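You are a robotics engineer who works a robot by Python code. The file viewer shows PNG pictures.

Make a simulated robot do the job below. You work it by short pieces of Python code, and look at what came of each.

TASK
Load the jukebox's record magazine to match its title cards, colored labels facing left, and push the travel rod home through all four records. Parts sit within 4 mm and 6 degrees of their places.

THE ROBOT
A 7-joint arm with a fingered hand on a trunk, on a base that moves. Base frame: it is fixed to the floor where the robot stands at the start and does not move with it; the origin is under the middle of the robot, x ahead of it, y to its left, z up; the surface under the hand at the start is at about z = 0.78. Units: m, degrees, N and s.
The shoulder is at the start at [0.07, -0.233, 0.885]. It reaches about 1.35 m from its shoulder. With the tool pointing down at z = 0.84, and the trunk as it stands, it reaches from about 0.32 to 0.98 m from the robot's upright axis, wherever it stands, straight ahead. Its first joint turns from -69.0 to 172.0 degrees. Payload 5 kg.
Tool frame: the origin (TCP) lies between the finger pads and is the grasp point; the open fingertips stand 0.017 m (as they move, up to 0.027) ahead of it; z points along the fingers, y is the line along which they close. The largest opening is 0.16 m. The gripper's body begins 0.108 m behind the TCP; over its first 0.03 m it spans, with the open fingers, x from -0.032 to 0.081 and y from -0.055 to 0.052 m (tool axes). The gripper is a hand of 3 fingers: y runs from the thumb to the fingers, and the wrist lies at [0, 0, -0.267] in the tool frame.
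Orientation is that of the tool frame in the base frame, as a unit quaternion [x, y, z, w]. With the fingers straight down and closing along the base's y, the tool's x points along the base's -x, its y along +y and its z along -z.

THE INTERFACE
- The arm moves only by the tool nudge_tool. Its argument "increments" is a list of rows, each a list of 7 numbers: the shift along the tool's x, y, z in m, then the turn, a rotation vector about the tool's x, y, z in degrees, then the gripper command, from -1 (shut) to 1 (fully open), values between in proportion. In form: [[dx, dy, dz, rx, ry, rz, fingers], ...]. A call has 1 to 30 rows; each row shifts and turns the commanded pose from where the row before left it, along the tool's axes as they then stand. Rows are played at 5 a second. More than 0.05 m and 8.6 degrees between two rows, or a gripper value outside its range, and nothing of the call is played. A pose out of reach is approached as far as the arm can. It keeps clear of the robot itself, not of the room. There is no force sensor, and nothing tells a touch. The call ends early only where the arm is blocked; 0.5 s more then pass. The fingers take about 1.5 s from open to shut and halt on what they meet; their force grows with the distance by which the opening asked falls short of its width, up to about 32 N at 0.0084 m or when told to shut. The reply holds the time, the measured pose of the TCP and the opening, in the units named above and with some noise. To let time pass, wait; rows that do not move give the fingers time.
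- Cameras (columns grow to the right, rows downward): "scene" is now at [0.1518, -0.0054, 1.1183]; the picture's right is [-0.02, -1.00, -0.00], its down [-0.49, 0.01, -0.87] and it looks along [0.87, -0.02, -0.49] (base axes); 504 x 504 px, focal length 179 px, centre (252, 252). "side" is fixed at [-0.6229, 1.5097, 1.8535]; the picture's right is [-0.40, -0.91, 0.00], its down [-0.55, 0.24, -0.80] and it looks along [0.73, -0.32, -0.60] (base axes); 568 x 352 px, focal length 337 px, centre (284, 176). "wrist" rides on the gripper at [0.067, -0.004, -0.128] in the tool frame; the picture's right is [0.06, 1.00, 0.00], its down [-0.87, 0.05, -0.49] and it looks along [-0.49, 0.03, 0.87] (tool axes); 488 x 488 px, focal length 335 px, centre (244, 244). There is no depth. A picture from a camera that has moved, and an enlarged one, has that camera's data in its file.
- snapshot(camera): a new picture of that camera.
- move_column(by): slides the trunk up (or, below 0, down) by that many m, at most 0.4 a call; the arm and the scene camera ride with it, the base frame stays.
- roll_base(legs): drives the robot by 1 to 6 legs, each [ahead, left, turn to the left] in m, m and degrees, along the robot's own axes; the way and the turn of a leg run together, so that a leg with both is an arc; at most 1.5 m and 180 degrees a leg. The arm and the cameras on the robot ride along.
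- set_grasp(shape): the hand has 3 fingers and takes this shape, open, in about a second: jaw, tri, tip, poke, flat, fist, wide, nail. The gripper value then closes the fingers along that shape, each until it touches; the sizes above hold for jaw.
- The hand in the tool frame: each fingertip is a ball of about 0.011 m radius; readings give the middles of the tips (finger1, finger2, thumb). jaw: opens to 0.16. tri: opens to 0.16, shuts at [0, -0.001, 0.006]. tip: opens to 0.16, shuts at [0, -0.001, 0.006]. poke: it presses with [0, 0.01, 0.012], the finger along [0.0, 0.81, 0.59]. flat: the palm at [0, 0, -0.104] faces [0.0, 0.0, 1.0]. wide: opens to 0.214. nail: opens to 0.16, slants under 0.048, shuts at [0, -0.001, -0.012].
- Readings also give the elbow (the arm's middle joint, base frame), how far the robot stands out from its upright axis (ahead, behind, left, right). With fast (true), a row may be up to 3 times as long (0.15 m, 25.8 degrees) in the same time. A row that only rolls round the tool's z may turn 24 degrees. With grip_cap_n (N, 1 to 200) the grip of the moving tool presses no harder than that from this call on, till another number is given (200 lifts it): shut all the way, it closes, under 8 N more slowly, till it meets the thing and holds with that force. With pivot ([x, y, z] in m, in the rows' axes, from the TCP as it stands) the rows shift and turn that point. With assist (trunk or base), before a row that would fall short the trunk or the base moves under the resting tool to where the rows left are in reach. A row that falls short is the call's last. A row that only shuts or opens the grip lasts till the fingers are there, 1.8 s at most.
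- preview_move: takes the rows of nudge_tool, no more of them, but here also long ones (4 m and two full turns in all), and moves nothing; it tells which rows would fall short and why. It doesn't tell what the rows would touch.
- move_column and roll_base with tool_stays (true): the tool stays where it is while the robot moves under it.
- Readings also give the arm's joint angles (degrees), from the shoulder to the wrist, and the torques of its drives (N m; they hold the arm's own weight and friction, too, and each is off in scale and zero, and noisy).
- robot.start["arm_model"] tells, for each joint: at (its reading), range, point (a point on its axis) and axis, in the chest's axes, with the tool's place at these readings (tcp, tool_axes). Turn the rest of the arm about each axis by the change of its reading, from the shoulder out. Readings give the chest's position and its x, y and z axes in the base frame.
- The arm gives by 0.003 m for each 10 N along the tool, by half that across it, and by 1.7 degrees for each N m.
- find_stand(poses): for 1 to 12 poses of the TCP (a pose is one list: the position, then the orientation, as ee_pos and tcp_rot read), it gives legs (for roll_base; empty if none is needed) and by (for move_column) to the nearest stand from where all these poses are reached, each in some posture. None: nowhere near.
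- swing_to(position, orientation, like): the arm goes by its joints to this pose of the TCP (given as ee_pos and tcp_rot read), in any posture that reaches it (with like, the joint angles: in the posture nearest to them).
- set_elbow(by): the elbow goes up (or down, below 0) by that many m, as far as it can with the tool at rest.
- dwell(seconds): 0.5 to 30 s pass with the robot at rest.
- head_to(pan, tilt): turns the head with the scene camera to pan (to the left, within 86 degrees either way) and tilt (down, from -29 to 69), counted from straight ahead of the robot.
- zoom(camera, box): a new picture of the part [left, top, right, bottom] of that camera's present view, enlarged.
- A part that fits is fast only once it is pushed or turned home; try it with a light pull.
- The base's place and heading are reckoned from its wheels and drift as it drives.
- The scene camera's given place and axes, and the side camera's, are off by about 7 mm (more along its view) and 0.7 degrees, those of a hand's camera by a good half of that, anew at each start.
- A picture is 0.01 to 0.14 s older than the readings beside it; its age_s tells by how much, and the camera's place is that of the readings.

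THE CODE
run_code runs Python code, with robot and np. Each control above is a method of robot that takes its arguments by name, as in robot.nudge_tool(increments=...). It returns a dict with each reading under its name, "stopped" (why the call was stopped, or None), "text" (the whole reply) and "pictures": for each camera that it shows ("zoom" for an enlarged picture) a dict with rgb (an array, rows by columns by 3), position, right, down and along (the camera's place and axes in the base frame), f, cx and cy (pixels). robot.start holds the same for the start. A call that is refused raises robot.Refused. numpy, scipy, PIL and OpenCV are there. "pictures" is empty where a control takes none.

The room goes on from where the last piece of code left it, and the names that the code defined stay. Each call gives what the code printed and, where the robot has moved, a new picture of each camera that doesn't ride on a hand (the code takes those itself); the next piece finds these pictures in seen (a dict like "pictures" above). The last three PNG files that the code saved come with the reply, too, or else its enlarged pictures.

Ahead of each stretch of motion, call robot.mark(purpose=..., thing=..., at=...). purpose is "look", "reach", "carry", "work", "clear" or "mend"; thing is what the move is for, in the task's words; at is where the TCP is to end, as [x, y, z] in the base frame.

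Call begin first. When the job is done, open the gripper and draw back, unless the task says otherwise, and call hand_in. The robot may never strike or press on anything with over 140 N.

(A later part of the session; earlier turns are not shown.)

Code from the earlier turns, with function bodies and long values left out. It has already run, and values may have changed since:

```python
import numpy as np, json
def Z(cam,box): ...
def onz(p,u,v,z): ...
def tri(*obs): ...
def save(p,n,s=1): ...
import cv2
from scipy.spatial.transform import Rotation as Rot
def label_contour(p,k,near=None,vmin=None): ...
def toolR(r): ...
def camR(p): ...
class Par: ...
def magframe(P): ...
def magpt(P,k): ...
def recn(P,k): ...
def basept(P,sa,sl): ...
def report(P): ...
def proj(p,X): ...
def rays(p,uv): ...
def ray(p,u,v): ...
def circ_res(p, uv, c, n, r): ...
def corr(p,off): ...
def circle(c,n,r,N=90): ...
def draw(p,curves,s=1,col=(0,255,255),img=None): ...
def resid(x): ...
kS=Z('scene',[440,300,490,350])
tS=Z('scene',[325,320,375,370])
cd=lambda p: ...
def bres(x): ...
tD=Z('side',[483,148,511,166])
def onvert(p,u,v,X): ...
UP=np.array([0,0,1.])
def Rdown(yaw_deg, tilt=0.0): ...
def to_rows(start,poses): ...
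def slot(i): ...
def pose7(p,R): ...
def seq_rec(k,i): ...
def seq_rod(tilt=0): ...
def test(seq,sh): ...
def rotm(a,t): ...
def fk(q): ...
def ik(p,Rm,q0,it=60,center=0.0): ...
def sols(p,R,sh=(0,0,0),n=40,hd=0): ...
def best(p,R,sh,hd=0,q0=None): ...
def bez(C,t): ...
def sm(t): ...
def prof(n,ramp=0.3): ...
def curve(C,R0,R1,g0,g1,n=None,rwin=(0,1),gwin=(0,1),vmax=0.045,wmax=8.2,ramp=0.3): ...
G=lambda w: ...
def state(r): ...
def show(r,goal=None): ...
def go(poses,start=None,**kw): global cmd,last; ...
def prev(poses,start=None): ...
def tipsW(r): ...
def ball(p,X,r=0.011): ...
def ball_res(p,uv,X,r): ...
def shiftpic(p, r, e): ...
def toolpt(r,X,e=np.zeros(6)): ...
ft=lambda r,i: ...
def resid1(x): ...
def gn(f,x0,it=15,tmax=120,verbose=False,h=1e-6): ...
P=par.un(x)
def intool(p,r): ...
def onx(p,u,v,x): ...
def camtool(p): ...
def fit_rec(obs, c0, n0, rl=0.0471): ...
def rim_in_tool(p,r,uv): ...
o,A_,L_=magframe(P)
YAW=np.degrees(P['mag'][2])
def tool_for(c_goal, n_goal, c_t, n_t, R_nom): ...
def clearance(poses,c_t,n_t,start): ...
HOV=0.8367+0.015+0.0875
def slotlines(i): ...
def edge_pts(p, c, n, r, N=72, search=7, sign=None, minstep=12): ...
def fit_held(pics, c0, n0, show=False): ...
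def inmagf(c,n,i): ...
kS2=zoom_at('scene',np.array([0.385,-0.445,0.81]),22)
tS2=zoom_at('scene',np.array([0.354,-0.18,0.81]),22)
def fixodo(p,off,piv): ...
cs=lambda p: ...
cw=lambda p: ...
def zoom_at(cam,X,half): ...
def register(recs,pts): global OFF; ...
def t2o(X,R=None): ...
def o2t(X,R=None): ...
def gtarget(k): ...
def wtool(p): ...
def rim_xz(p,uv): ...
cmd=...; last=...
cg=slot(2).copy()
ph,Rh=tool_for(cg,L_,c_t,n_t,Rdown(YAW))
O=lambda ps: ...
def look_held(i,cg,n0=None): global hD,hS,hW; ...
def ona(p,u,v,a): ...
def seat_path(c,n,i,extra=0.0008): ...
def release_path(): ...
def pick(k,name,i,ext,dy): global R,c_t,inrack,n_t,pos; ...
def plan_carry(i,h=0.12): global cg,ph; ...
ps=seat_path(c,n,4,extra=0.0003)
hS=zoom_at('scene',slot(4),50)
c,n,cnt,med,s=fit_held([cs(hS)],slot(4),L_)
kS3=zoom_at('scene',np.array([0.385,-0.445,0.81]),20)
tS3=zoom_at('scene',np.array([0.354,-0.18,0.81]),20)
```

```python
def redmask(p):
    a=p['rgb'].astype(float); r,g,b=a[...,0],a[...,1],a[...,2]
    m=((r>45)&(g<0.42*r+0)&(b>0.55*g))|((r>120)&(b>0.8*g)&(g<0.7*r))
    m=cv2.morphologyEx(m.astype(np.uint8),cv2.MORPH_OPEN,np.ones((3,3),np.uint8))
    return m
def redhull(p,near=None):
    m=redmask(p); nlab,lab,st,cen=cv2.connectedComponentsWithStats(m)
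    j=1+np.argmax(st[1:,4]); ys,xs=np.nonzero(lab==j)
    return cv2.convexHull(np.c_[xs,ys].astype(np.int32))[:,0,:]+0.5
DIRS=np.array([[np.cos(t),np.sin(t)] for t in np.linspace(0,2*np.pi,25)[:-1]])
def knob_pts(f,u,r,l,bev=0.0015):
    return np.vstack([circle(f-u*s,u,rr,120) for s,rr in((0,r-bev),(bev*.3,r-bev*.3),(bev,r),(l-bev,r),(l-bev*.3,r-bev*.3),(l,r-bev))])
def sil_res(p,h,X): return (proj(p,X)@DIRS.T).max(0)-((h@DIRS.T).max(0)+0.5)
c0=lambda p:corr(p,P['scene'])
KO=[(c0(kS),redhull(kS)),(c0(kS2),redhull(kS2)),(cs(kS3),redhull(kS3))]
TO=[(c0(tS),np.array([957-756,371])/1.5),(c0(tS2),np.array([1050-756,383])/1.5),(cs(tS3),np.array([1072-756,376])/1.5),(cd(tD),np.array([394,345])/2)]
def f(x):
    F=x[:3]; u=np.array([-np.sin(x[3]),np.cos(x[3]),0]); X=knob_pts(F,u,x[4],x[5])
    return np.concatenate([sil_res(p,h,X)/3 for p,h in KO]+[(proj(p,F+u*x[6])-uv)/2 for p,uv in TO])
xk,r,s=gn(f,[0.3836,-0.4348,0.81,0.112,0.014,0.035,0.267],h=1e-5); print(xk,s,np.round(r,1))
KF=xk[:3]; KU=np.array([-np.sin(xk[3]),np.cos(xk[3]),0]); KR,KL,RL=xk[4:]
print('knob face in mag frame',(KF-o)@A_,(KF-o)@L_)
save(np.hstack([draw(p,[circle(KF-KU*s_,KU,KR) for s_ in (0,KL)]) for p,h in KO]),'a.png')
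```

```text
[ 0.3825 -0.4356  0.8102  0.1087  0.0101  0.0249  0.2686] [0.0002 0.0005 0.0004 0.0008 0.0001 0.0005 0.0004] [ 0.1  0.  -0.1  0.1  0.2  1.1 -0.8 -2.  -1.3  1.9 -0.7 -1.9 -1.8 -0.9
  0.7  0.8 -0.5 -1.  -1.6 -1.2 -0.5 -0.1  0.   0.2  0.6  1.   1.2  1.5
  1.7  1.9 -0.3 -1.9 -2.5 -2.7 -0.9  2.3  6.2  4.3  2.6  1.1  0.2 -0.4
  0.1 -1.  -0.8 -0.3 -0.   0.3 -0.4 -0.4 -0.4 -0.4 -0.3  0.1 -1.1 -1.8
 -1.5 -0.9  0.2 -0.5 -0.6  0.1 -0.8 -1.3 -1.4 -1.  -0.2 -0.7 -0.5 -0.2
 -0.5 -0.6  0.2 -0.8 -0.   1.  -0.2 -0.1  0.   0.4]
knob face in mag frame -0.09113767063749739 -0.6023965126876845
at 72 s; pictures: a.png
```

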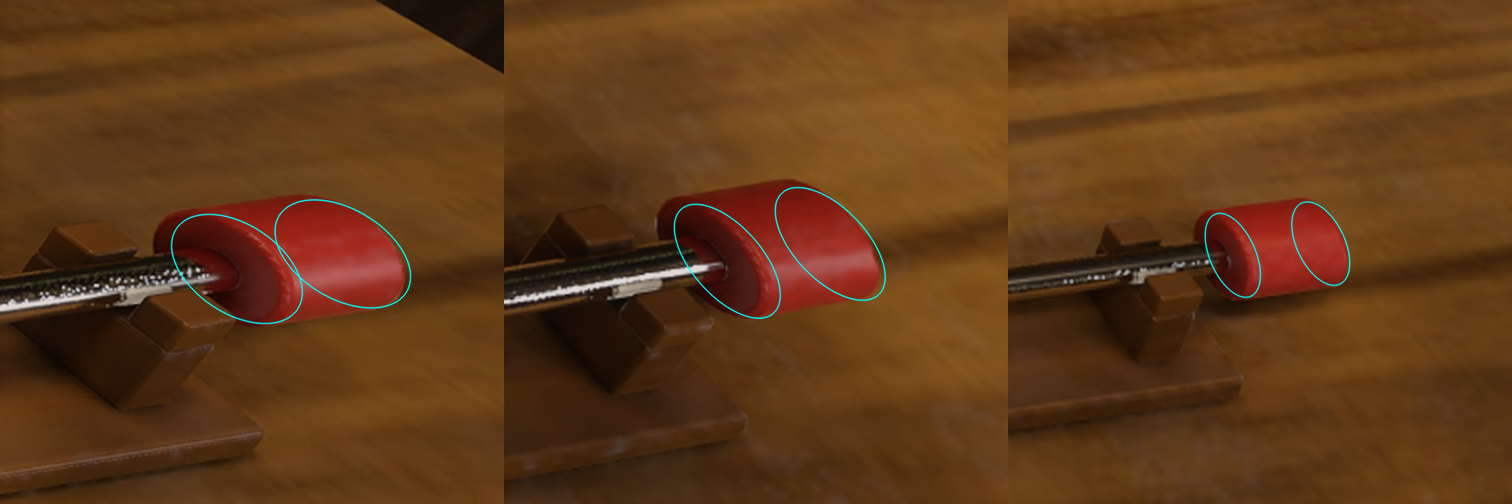

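```python
rp=release_path(); rp.append((rp[-1][0]+UP*0.018,rp[-1][1],G(0.02)))
kc=KF-KU*0.012
hov,Rg=t2o(kc+UP*0.055,Rdown(YAW+90))
Lo=t2o(L_)-t2o(np.zeros(3))
ps=curve([rp[-1][0],rp[-1][0]+UP*0.04-Lo*0.06,hov+UP*0.12,hov],rp[-1][1],Rg,G(0.02),G(0.045),rwin=(0.05,0.9),gwin=(0.1,0.6),ramp=0.22)
pv=prev(rp+ps+[(hov-UP*0.05,Rg,0)]); print(len(ps),pv); assert pv.startswith('every')
robot.mark(purpose='clear',thing='green record Harbor Lights Rag',at=[float(v) for v in rp[-1][0]])
go(rp)
robot.mark(purpose='reach',thing='travel rod',at=[float(v) for v in hov-UP*0.049])
go(ps)
r21=last; W21=robot.snapshot(camera='wrist')['pictures']['wrist']; save(W21,'a.png',2)
W21z=zoom_at('wrist',KF,60); save(W21z,'b.png',2)
hS=zoom_at('scene',slot(4),50)
c,n,cnt,med,s=fit_held([cs(hS)],slot(4),L_); print(cnt,round(med,2),inmagf(c,n,4),s)
k21S=zoom_at('scene',KF+UP*0.02,35); save(k21S,'c.png',2)
```

```text
16 every row is in reach
t=73.1 stopped=None p=[0.4174 0.0971 0.9989] gap=0.0209 q=[129.8, 8.8, -99.8, 109.6, -67.7, 35.1, 98.7] chest=[-0.1501, -0.077, 1.0711]
  err mm=[ 0.9 -0.7 -0.4] deg=[0.2  0.25 0.02]
t=76.9 stopped=None p=[ 0.3888 -0.4445  0.8639] gap=0.0451 q=[143.2, 59.0, -134.0, 133.3, -76.0, 20.2, -29.8] chest=[-0.1509, -0.0813, 1.0714]
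  err mm=[ 1.3  0.3 -1.3] deg=[ 0.17 -0.15 -0.07]
[72] 0.11 centre along 0.3 left -1.8 up -0.3 mm; yaw -0.18 lean 1.33 deg; bottom left 0.2 mm [0.0008 0.0004 0.0008 0.0013 0.0013]
at 77 s; pictures: scene, side, a.png, b.png, c.png
```

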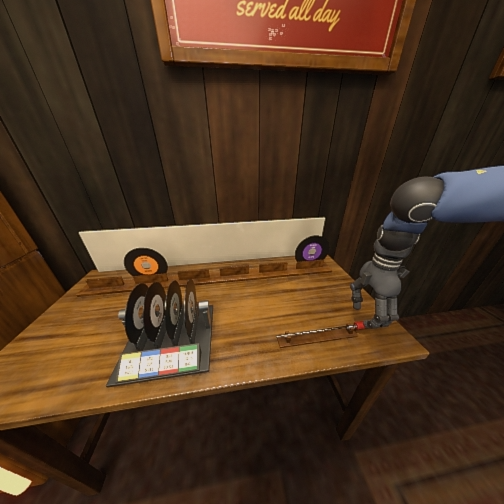

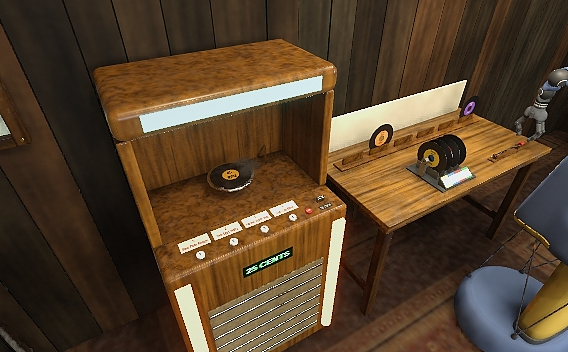

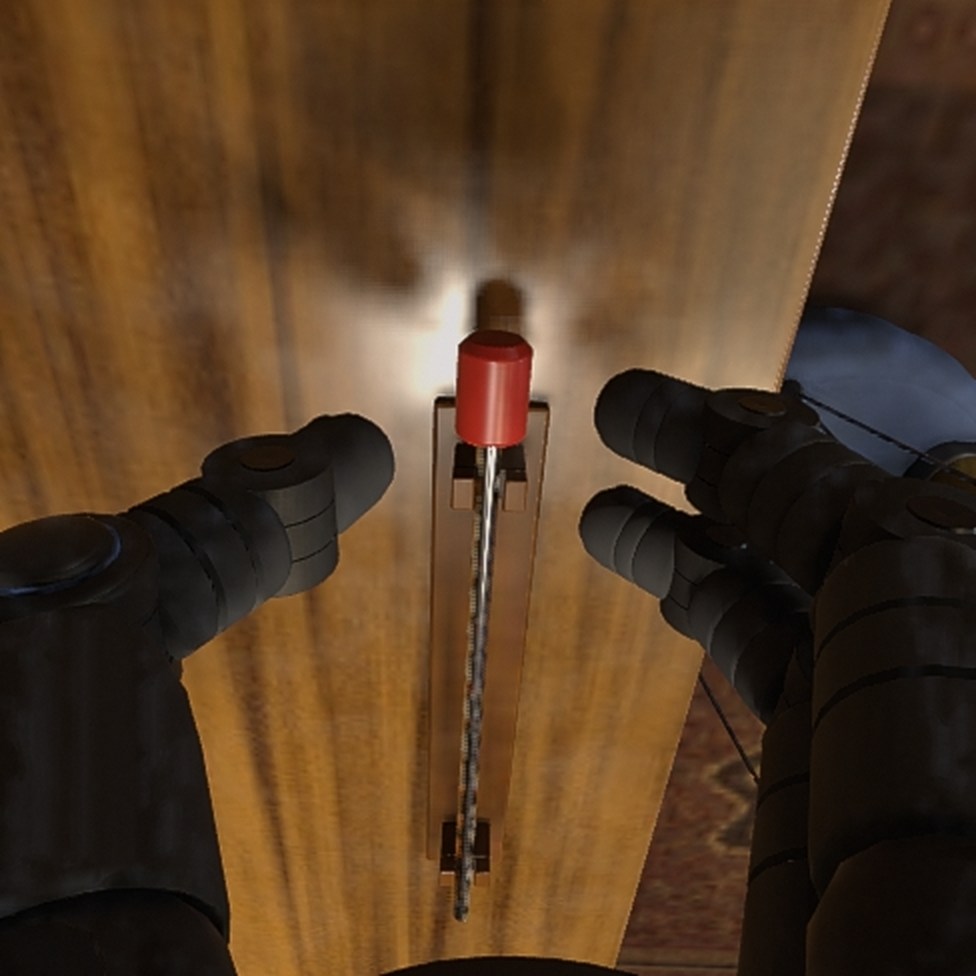

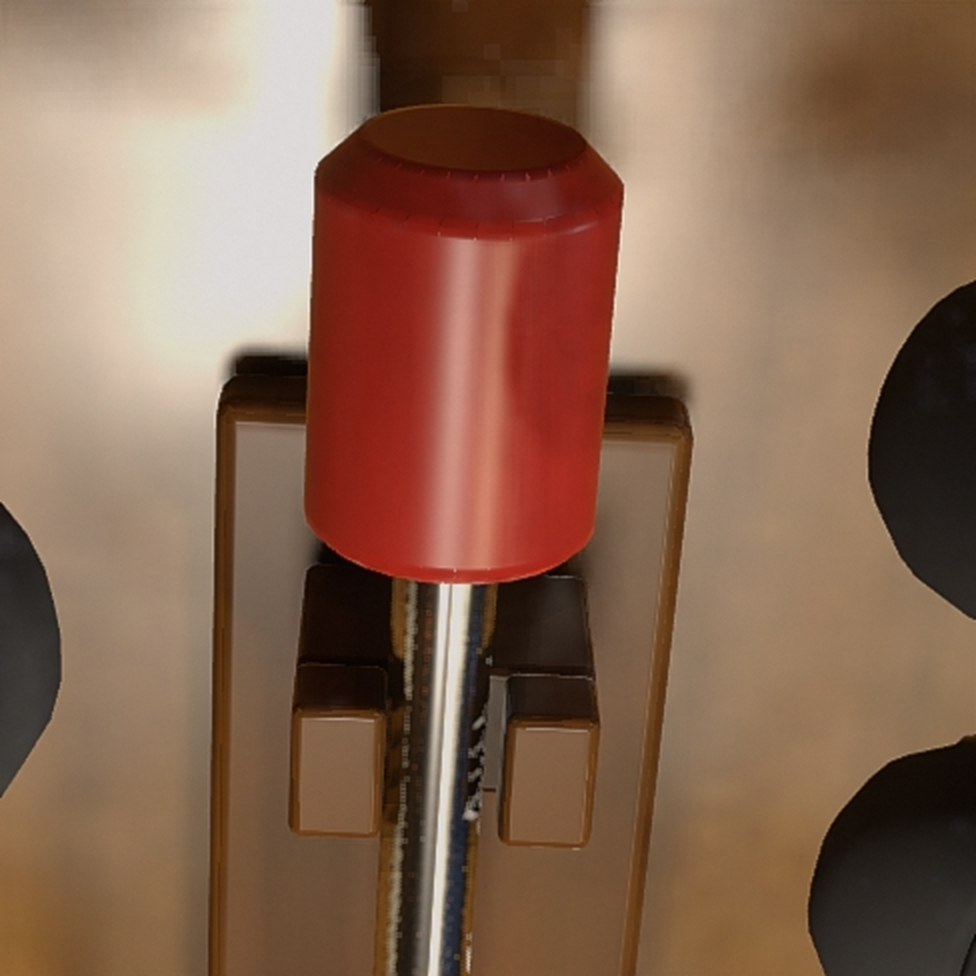

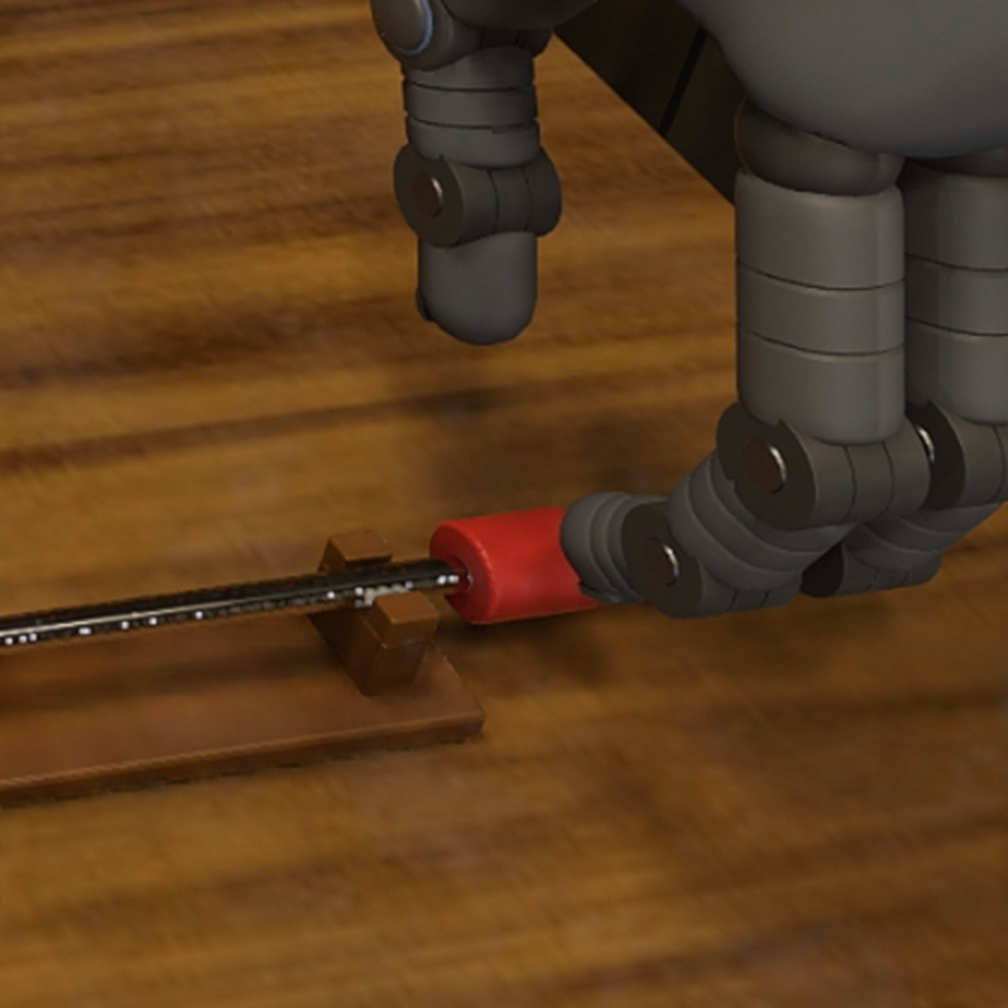

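```python
q=cw(W21z); qf=cw(W21)
def f(x):
    F=x[:3]; u=np.array([-np.sin(x[3]),np.cos(x[3]),0]); r,l,ch,re,rl=x[4:]
    R_=[circ_res(q,np.array([(357,137),(470,105),(587,150),(480,172)])/2,F-u*l,u,re),
        circ_res(q,np.array([(315,178),(624,192),(470,238),(380,220),(570,228)])/2,F-u*(l-ch),u,r),
        circ_res(q,np.array([(455,571),(306,510),(596,525)])/2,F-u*0.001,u,r),
        (proj(qf,F+u*rl)-np.array([461,917])/2)*2]
    for p,uv in ((c0(kS),np.array([333,403])/1.5),(c0(kS2),np.array([312,388])/1.5),(cs(kS3),np.array([318,384])/1.5),(cs(k21S),np.array([460,577])/2)): R_.append((proj(p,F)-uv)/4)
    R_+=[(proj(p,F+u*rl)-uv)/4 for p,uv in TO]
    return np.concatenate(R_)
xk,r,s=gn(f,[*KF,0.11,0.011,0.03,0.003,0.008,0.268],h=1e-6); print(xk,s,np.round(r,1))
KF=xk[:3]; KU=np.array([-np.sin(xk[3]),np.cos(xk[3]),0]); KR,KL,KC,KE,RL=xk[4:]
for uv in [(293,707),(380,712),(508,718),(598,722),(290,833),(588,846)]:
    X=onz(q,uv[0]/2,uv[1]/2,0.8125); print('block',np.round([(X-KF)@KU*1e3,(X-KF)@A_*1e3],1))
# same in the tool frame, from the picture alone
qt=wtool(W21z); qtf=wtool(W21)
def f2(x):
    F=x[:3]; u=np.array([-1,x[3],0.]); u/=np.linalg.norm(u)
    return np.concatenate([circ_res(qt,np.array([(357,137),(470,105),(587,150),(480,172)])/2,F-u*KL,u,KE),circ_res(qt,np.array([(315,178),(624,192),(470,238),(380,220),(570,228)])/2,F-u*(KL-KC),u,KR),circ_res(qt,np.array([(455,571),(306,510),(596,525)])/2,F-u*0.001,u,KR),(proj(qtf,F+u*RL)-np.array([461,917])/2)[:1]])
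xt,r,s=gn(f2,[-0.012,0,0.055,0]); print('tool frame',xt,s)
pos,R=o2t(*state(last)); print(R.inv().apply(KF-pos),R.inv().apply(KU))
save(np.hstack([draw(p,[circle(KF-KU*s_,KU,r_) for s_,r_ in ((0.0005,KR),(KL-KC,KR),(KL,KE))]) for p in (c0(kS),cs(kS3),cs(k21S))]),'a.png')
```

```text
[ 0.3847 -0.433   0.8106  0.1162  0.011   0.7657  0.7399  2.427   0.2666] [0.0001 0.0002 0.0003 0.0012 0.0001 0.2001 0.2001 0.6594 0.0005] [ -0.3  17.8  -0.1 -15.    0.1  -1.    1.3  -0.8  -0.7   0.5   0.5  -0.3
   1.9  -1.3  -2.5  -2.5  -1.6  -2.3  -0.4  -2.1  -0.3  -1.7  -0.5  -1.1
  -0.6  -0.2  -0.5  -0.6  -0.3  -0.1]
block [15.8 11.4]
block [15.8  4.6]
block [15.8 -5.3]
block [ 15.8 -12.3]
block [27.2 11.3]
block [ 27.1 -12.4]
tool frame [-0.0127  0.001   0.0539  0.0046] [0.0003 0.0001 0.0008 0.0029]
[-0.0141 -0.0009  0.0534] [-1.      0.0049  0.0026]
at 77 s; pictures: a.png
```

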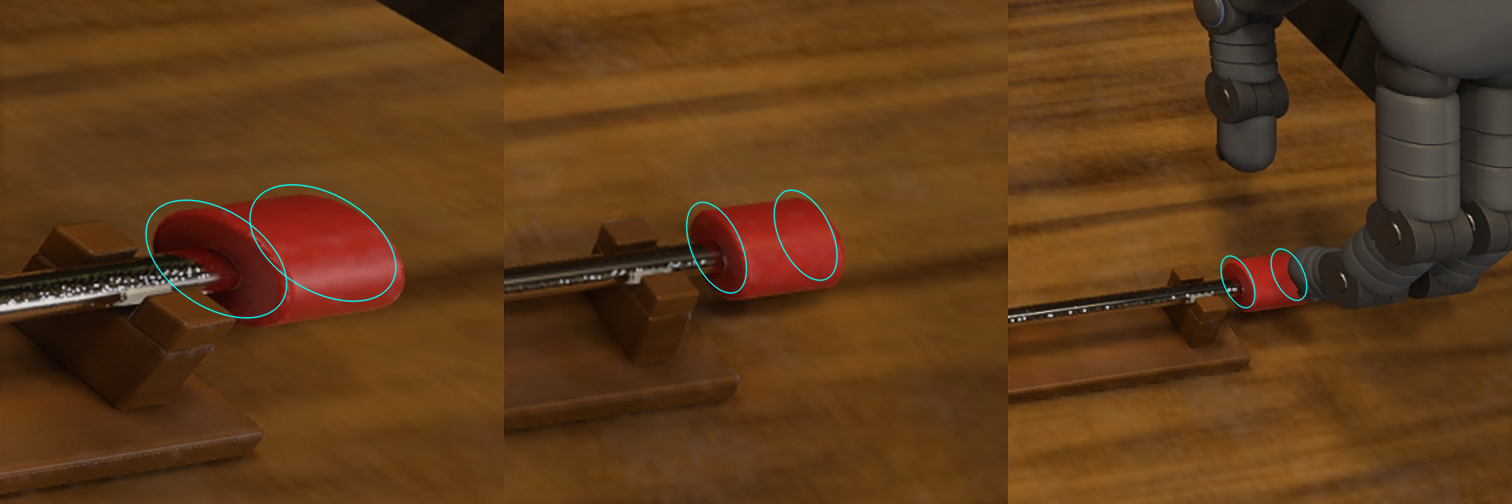

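```python
KL,KC,KE=0.030,0.0042,0.008
def f2(x):
    F=x[:3]; u=np.array([-1,x[3],0.]); u/=np.linalg.norm(u)
    top=proj(qt,F-u*x[4]+np.array([0,0,-KE]))[1]-172/2
    return np.concatenate([[top],circ_res(qt,np.array([(315,178),(624,192),(470,238),(380,220),(570,228)])/2,F-u*0.0258,u,KR),circ_res(qt,np.array([(455,571),(306,510),(596,525)])/2,F-u*0.001,u,KR),(proj(qtf,F+u*RL)-np.array([461,917])/2)[:1]])
xt,r,s=gn(f2,[*xt,0.03]); print(xt,np.round(r,1))
g=cmd[0]+cmd[1].apply([xt[0]+0.0142,xt[1]+0.0005,0.0537-0.0052])
Rg=cmd[1]*Rot.from_rotvec([0,0,-xt[3]])
ps=curve([cmd[0],np.r_[g[:2],cmd[0][2]-0.02],g],cmd[1],Rg,G(0.045),G(0.036),n=5)+[(g,Rg,-1)]
robot.mark(purpose='reach',thing='travel rod',at=[float(v) for v in g])
go(ps,grip_cap_n=200); print(last['fingertips'])
W22=robot.snapshot(camera='wrist')['pictures']['wrist']; save(W22,'a.png',2)
k22S=zoom_at('scene',KF+UP*0.0+KU*0.02,35); save(k22S,'b.png',2)
```

```text
[-0.0124  0.0009  0.0534  0.0033  0.0293] [ 0.  -0.3 -0.6  1.1 -0.9 -1.   0.5 -0.2  0.2  0.2]
t=80.3 stopped=None p=[ 0.3866 -0.4485  0.8174] gap=0.0149 q=[139.2, 59.7, -135.9, 133.9, -73.4, 14.9, -29.9] chest=[-0.1515, -0.082, 1.0731]
  err mm=[ 0.3 -1.8  0.7] deg=[ 0.1  -0.24 -0.01]
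[[0.0151, 0.0159, 0.0053], [-0.0153, 0.0186, 0.0058], [0.0003, -0.0187, 0.0038]]
at 80 s; pictures: scene, side, a.png, b.png
```

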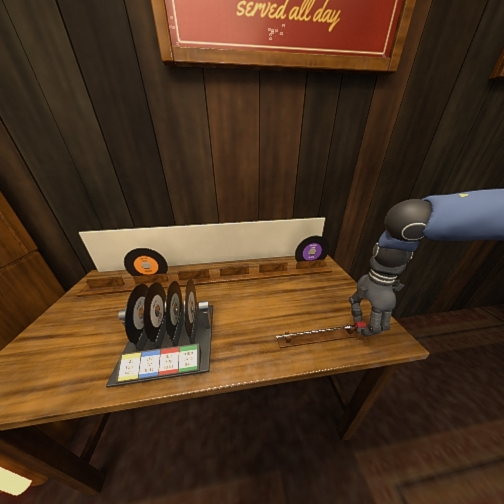

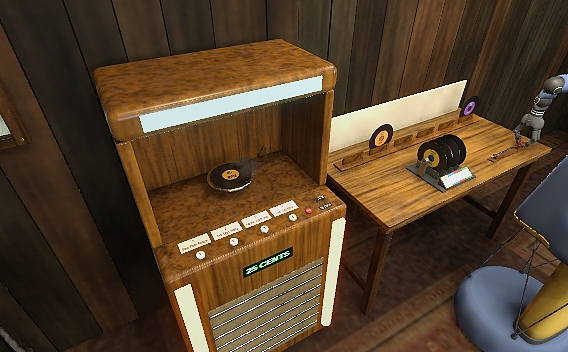

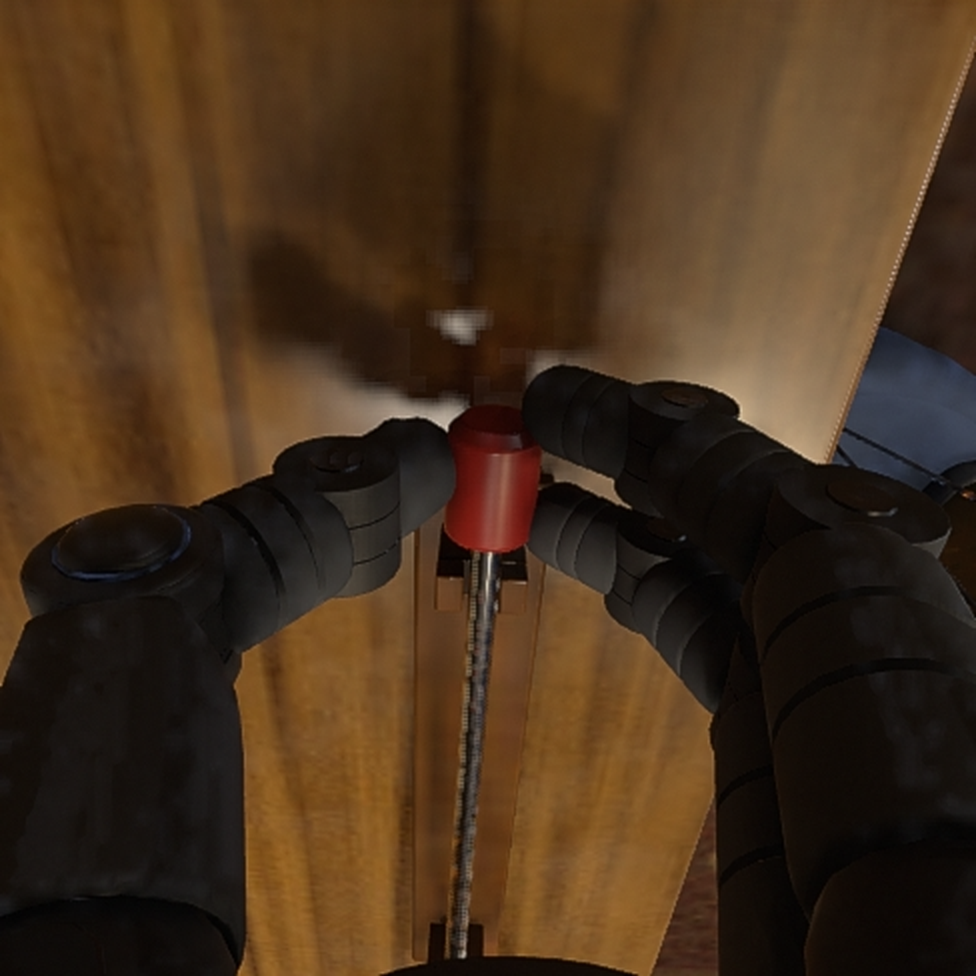

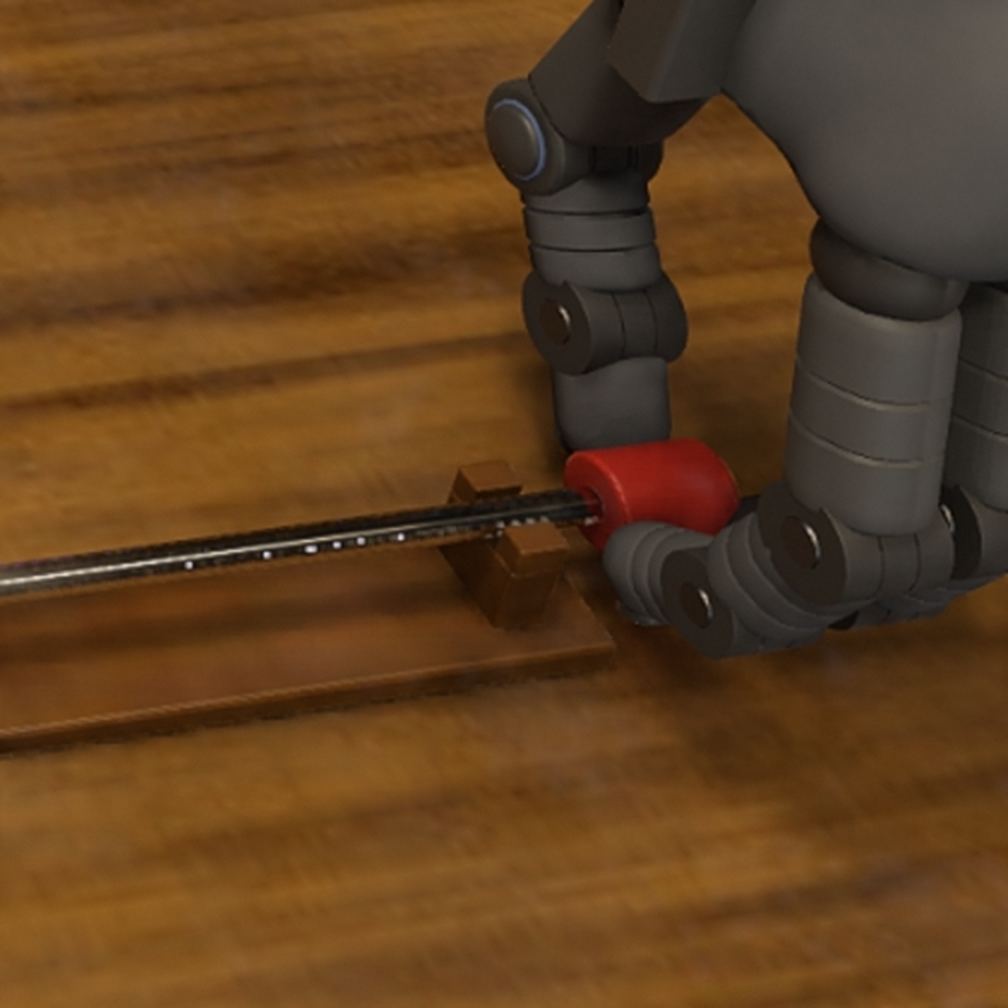

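```python
robot.mark(purpose='carry',thing='travel rod',at=[float(v) for v in t2o(np.r_[(o-L_*0.425)[:2],0.891])])
go([(g+UP*h,Rg,-1) for h in (0.002,0.006,0.012,0.019,0.024)]); print(last['fingertips'])
W23=robot.snapshot(camera='wrist')['pictures']['wrist']; save(W23,'a.png',2)
k23S=zoom_at('scene',KF+UP*0.02+KU*0.12,58); save(k23S,'b.png',2)
k23D=zoom_at('side',KF+UP*0.02+KU*0.12,30); save(k23D,'c.png',2)
```

```text
t=81.8 stopped=None p=[ 0.3878 -0.4475  0.8431] gap=0.0103 q=[141.1, 59.8, -134.5, 133.8, -75.3, 17.6, -29.8] chest=[-0.1515, -0.082, 1.0731]
  err mm=[ 1.5 -0.8  2.4] deg=[ 0.1  -0.24 -0.26]
[[0.0151, 0.0, -0.0009], [-0.0147, 0.0215, 0.0083], [-0.0001, -0.0109, 0.0018]]
at 82 s; pictures: scene, side, a.png, b.png, c.png
```

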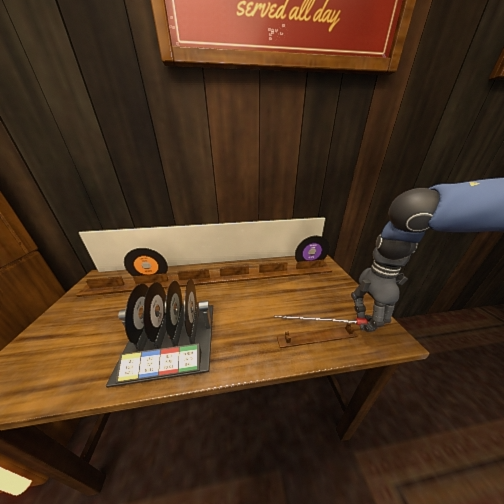

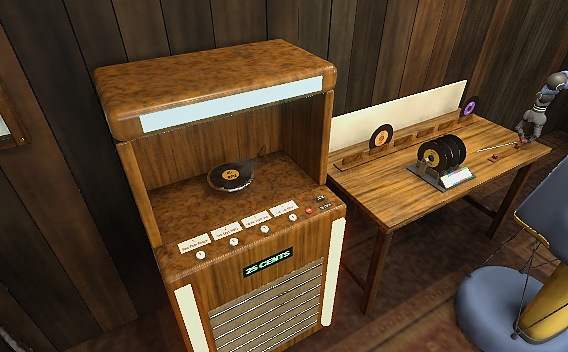

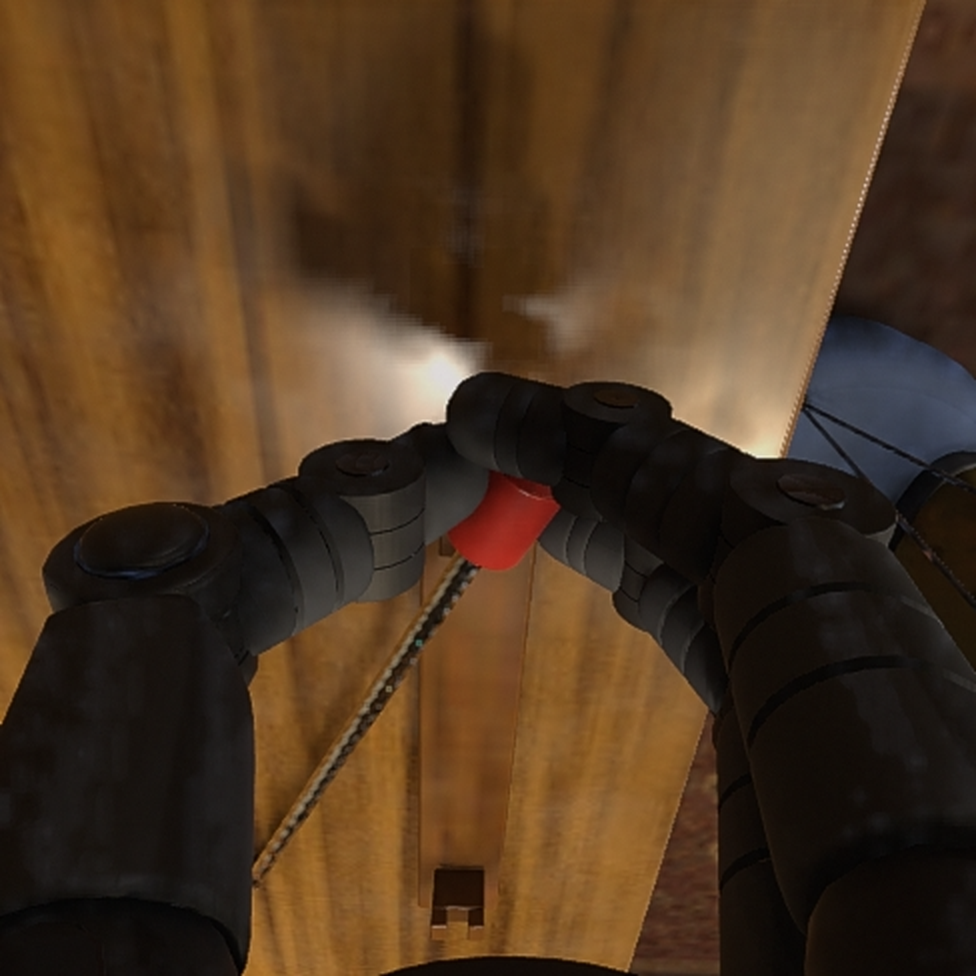

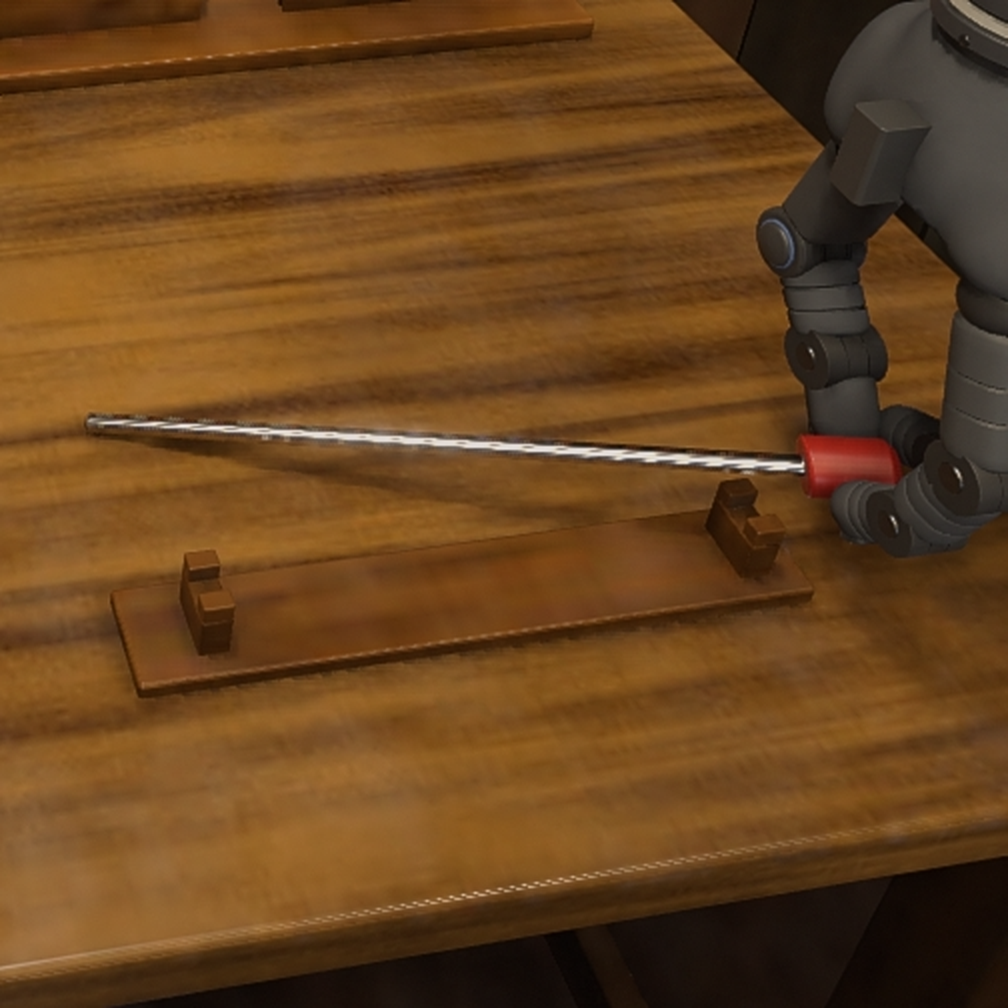

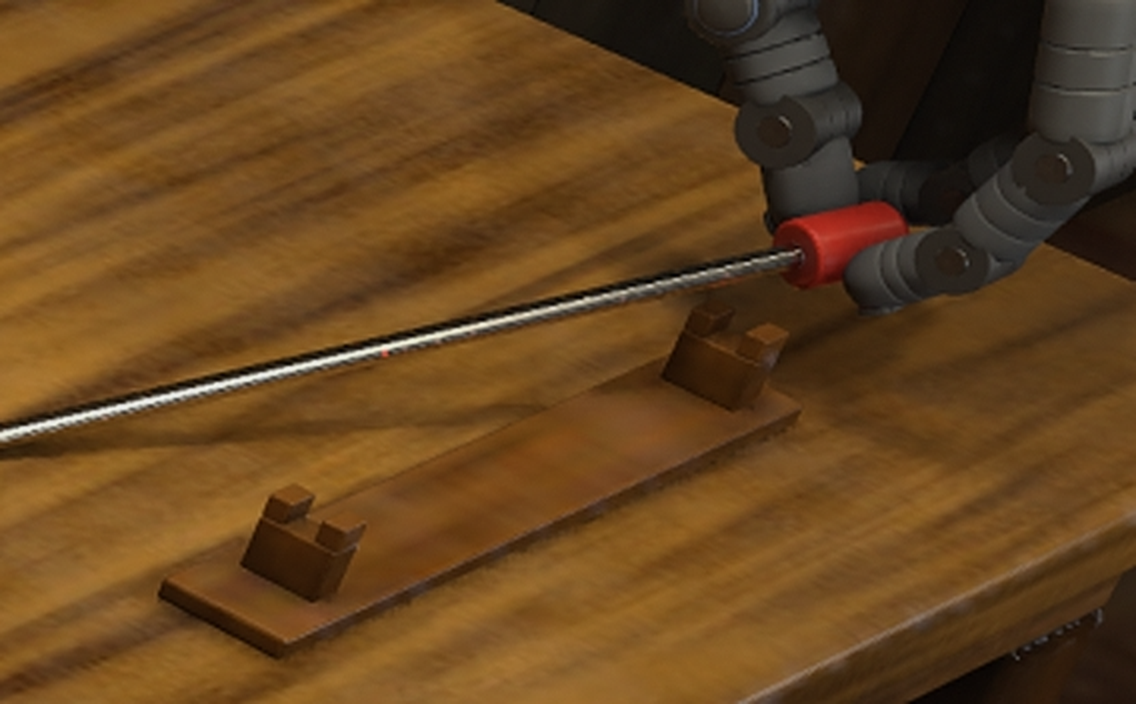

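```python
r23=last
W23z=Z('wrist',[180,170,330,320]); save(W23z,'a.png',2)
k23z=zoom_at('scene',KF+UP*0.025-KU*0.01,18); save(k23z,'b.png',2)
t23D=zoom_at('side',KF+UP*0.0+KU*0.2+A_*0.1,30); save(t23D,'c.png',2)
for z in (0.785,0.79,0.80): print(z,onz(cs(k23S),90/2,423/2,z))
print(tri((cs(k23S),803/2,465/2),(cd(k23D),797/2,256/2)))
```

```text
0.785 [ 0.4534 -0.1764  0.785 ]
0.79 [ 0.449  -0.1755  0.79  ]
0.8 [ 0.4403 -0.1738  0.8   ]
(array([ 0.3811, -0.4274,  0.8326]), [0.0004415908489587562, 0.0004415908489587456])
at 82 s; pictures: a.png, b.png, c.png
```

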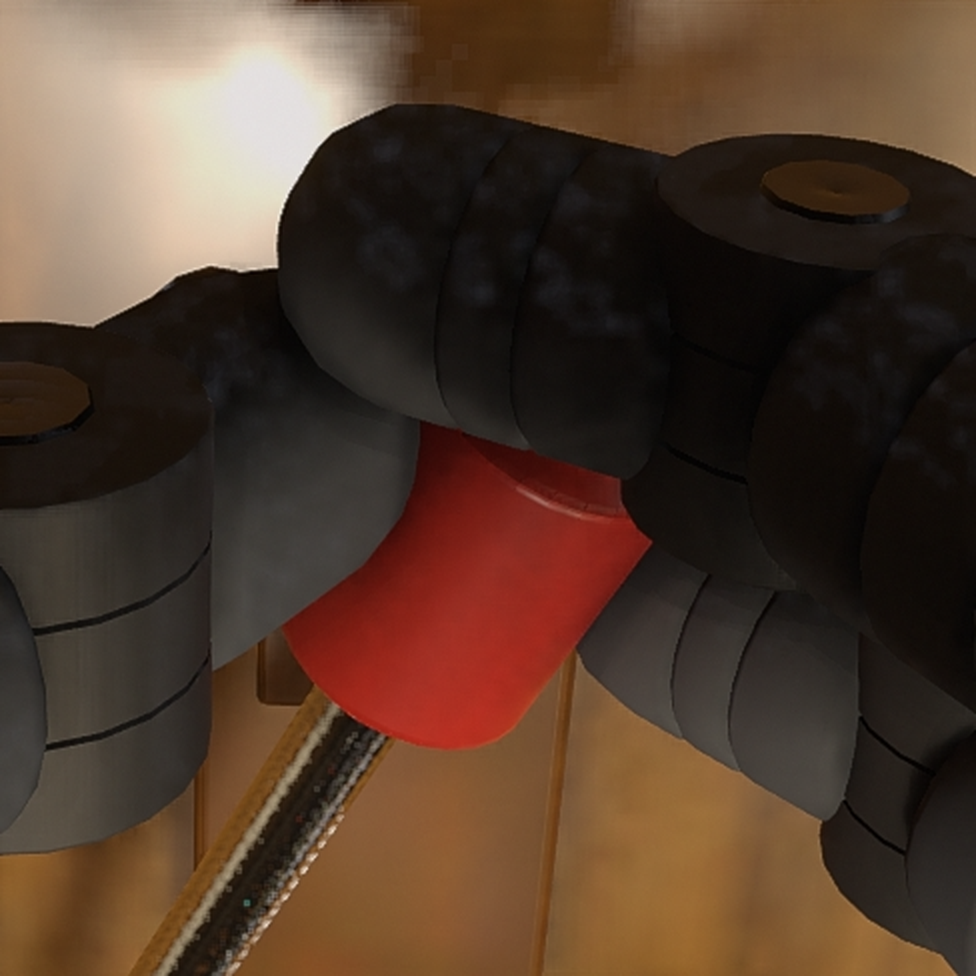

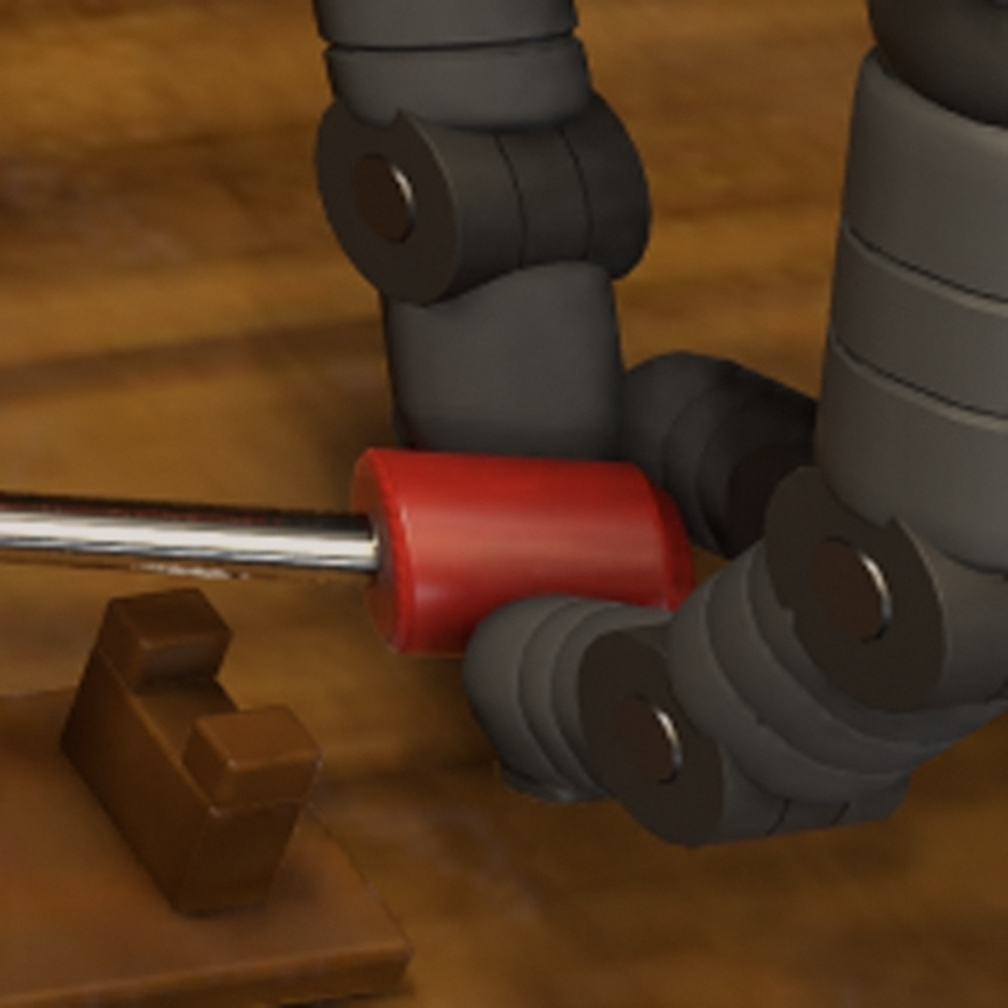

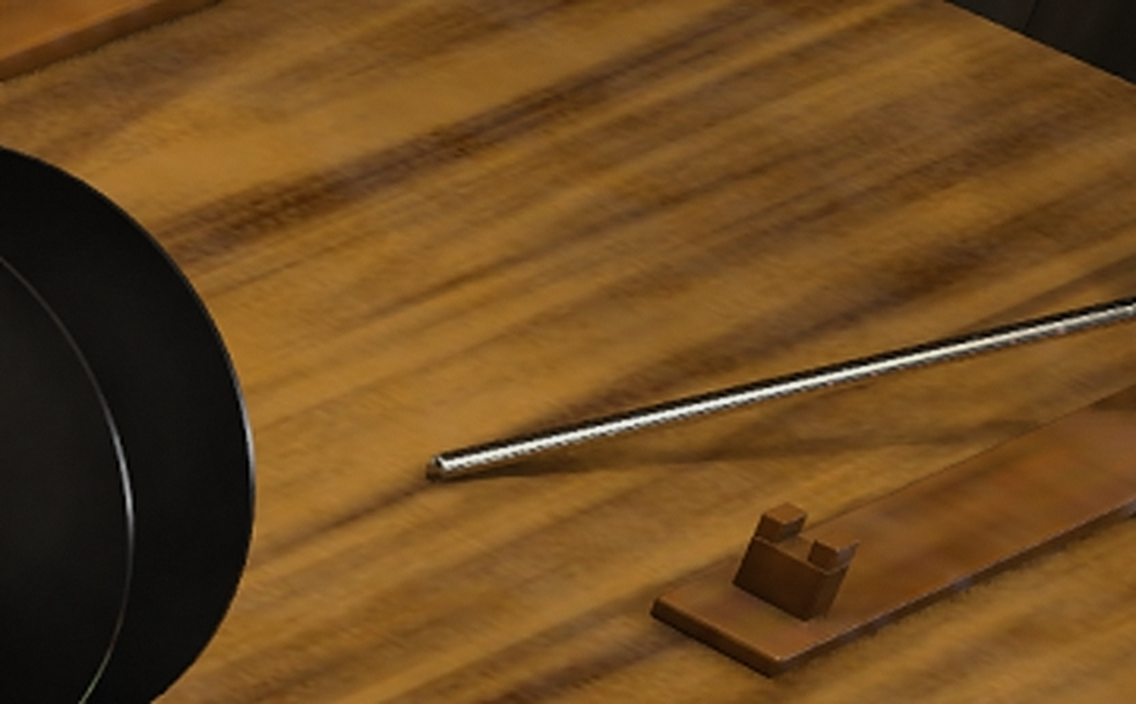

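```python
Fk=np.array([0.3811,-0.4274,0.8326]); Tk=np.array([0.4534,-0.1764,0.785]); u=(Tk-Fk)/np.linalg.norm(Tk-Fk); print(np.linalg.norm(Tk-Fk))
pos,R=o2t(*state(last)); print(R.inv().apply(Fk-pos),R.inv().apply(u))
piv=Fk-u*0.015; ax=np.cross(u,UP); ax/=np.linalg.norm(ax)
p0,R0=o2t(*cmd)
ps=[]
for a in (0.3,1.0,2.0,3.0,3.7,4.0):
    dR=Rot.from_rotvec(ax*np.radians(a)); ps.append((piv+dR.apply(p0-piv),dR*R0,-1))
print(prev(O(ps)))
robot.mark(purpose='mend',thing='travel rod',at=[float(v) for v in t2o(ps[-1][0])])
go(O(ps)); print(last['fingertips'])
W24z=Z('wrist',[180,170,330,320]); save(np.hstack([W23z['rgb'],W24z['rgb']]),'a.png',1.5)
k24S=zoom_at('scene',KF+UP*0.02+KU*0.12,58); save(k24S,'b.png',2)
t24D=zoom_at('side',KF+UP*0.0+KU*0.14+A_*0.05,38); save(t24D,'c.png',2)
```

```text
0.26550715621240795
[-0.023   0.0005  0.0105] [-0.9091 -0.3748  0.182 ]
every row is in reach
t=83.4 stopped=None p=[ 0.3884 -0.4485  0.8411] gap=0.0109 q=[142.1, 62.9, -135.2, 133.6, -73.7, 17.8, -31.8] chest=[-0.1515, -0.0821, 1.0727]
  err mm=[ 2.2 -1.4  0.8] deg=[-0.12 -0.06 -0.34]
[[0.0149, 0.0005, -0.0007], [-0.0151, 0.0221, 0.0072], [-0.0001, -0.0109, 0.0018]]
at 83 s; pictures: scene, side, a.png, b.png, c.png
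```

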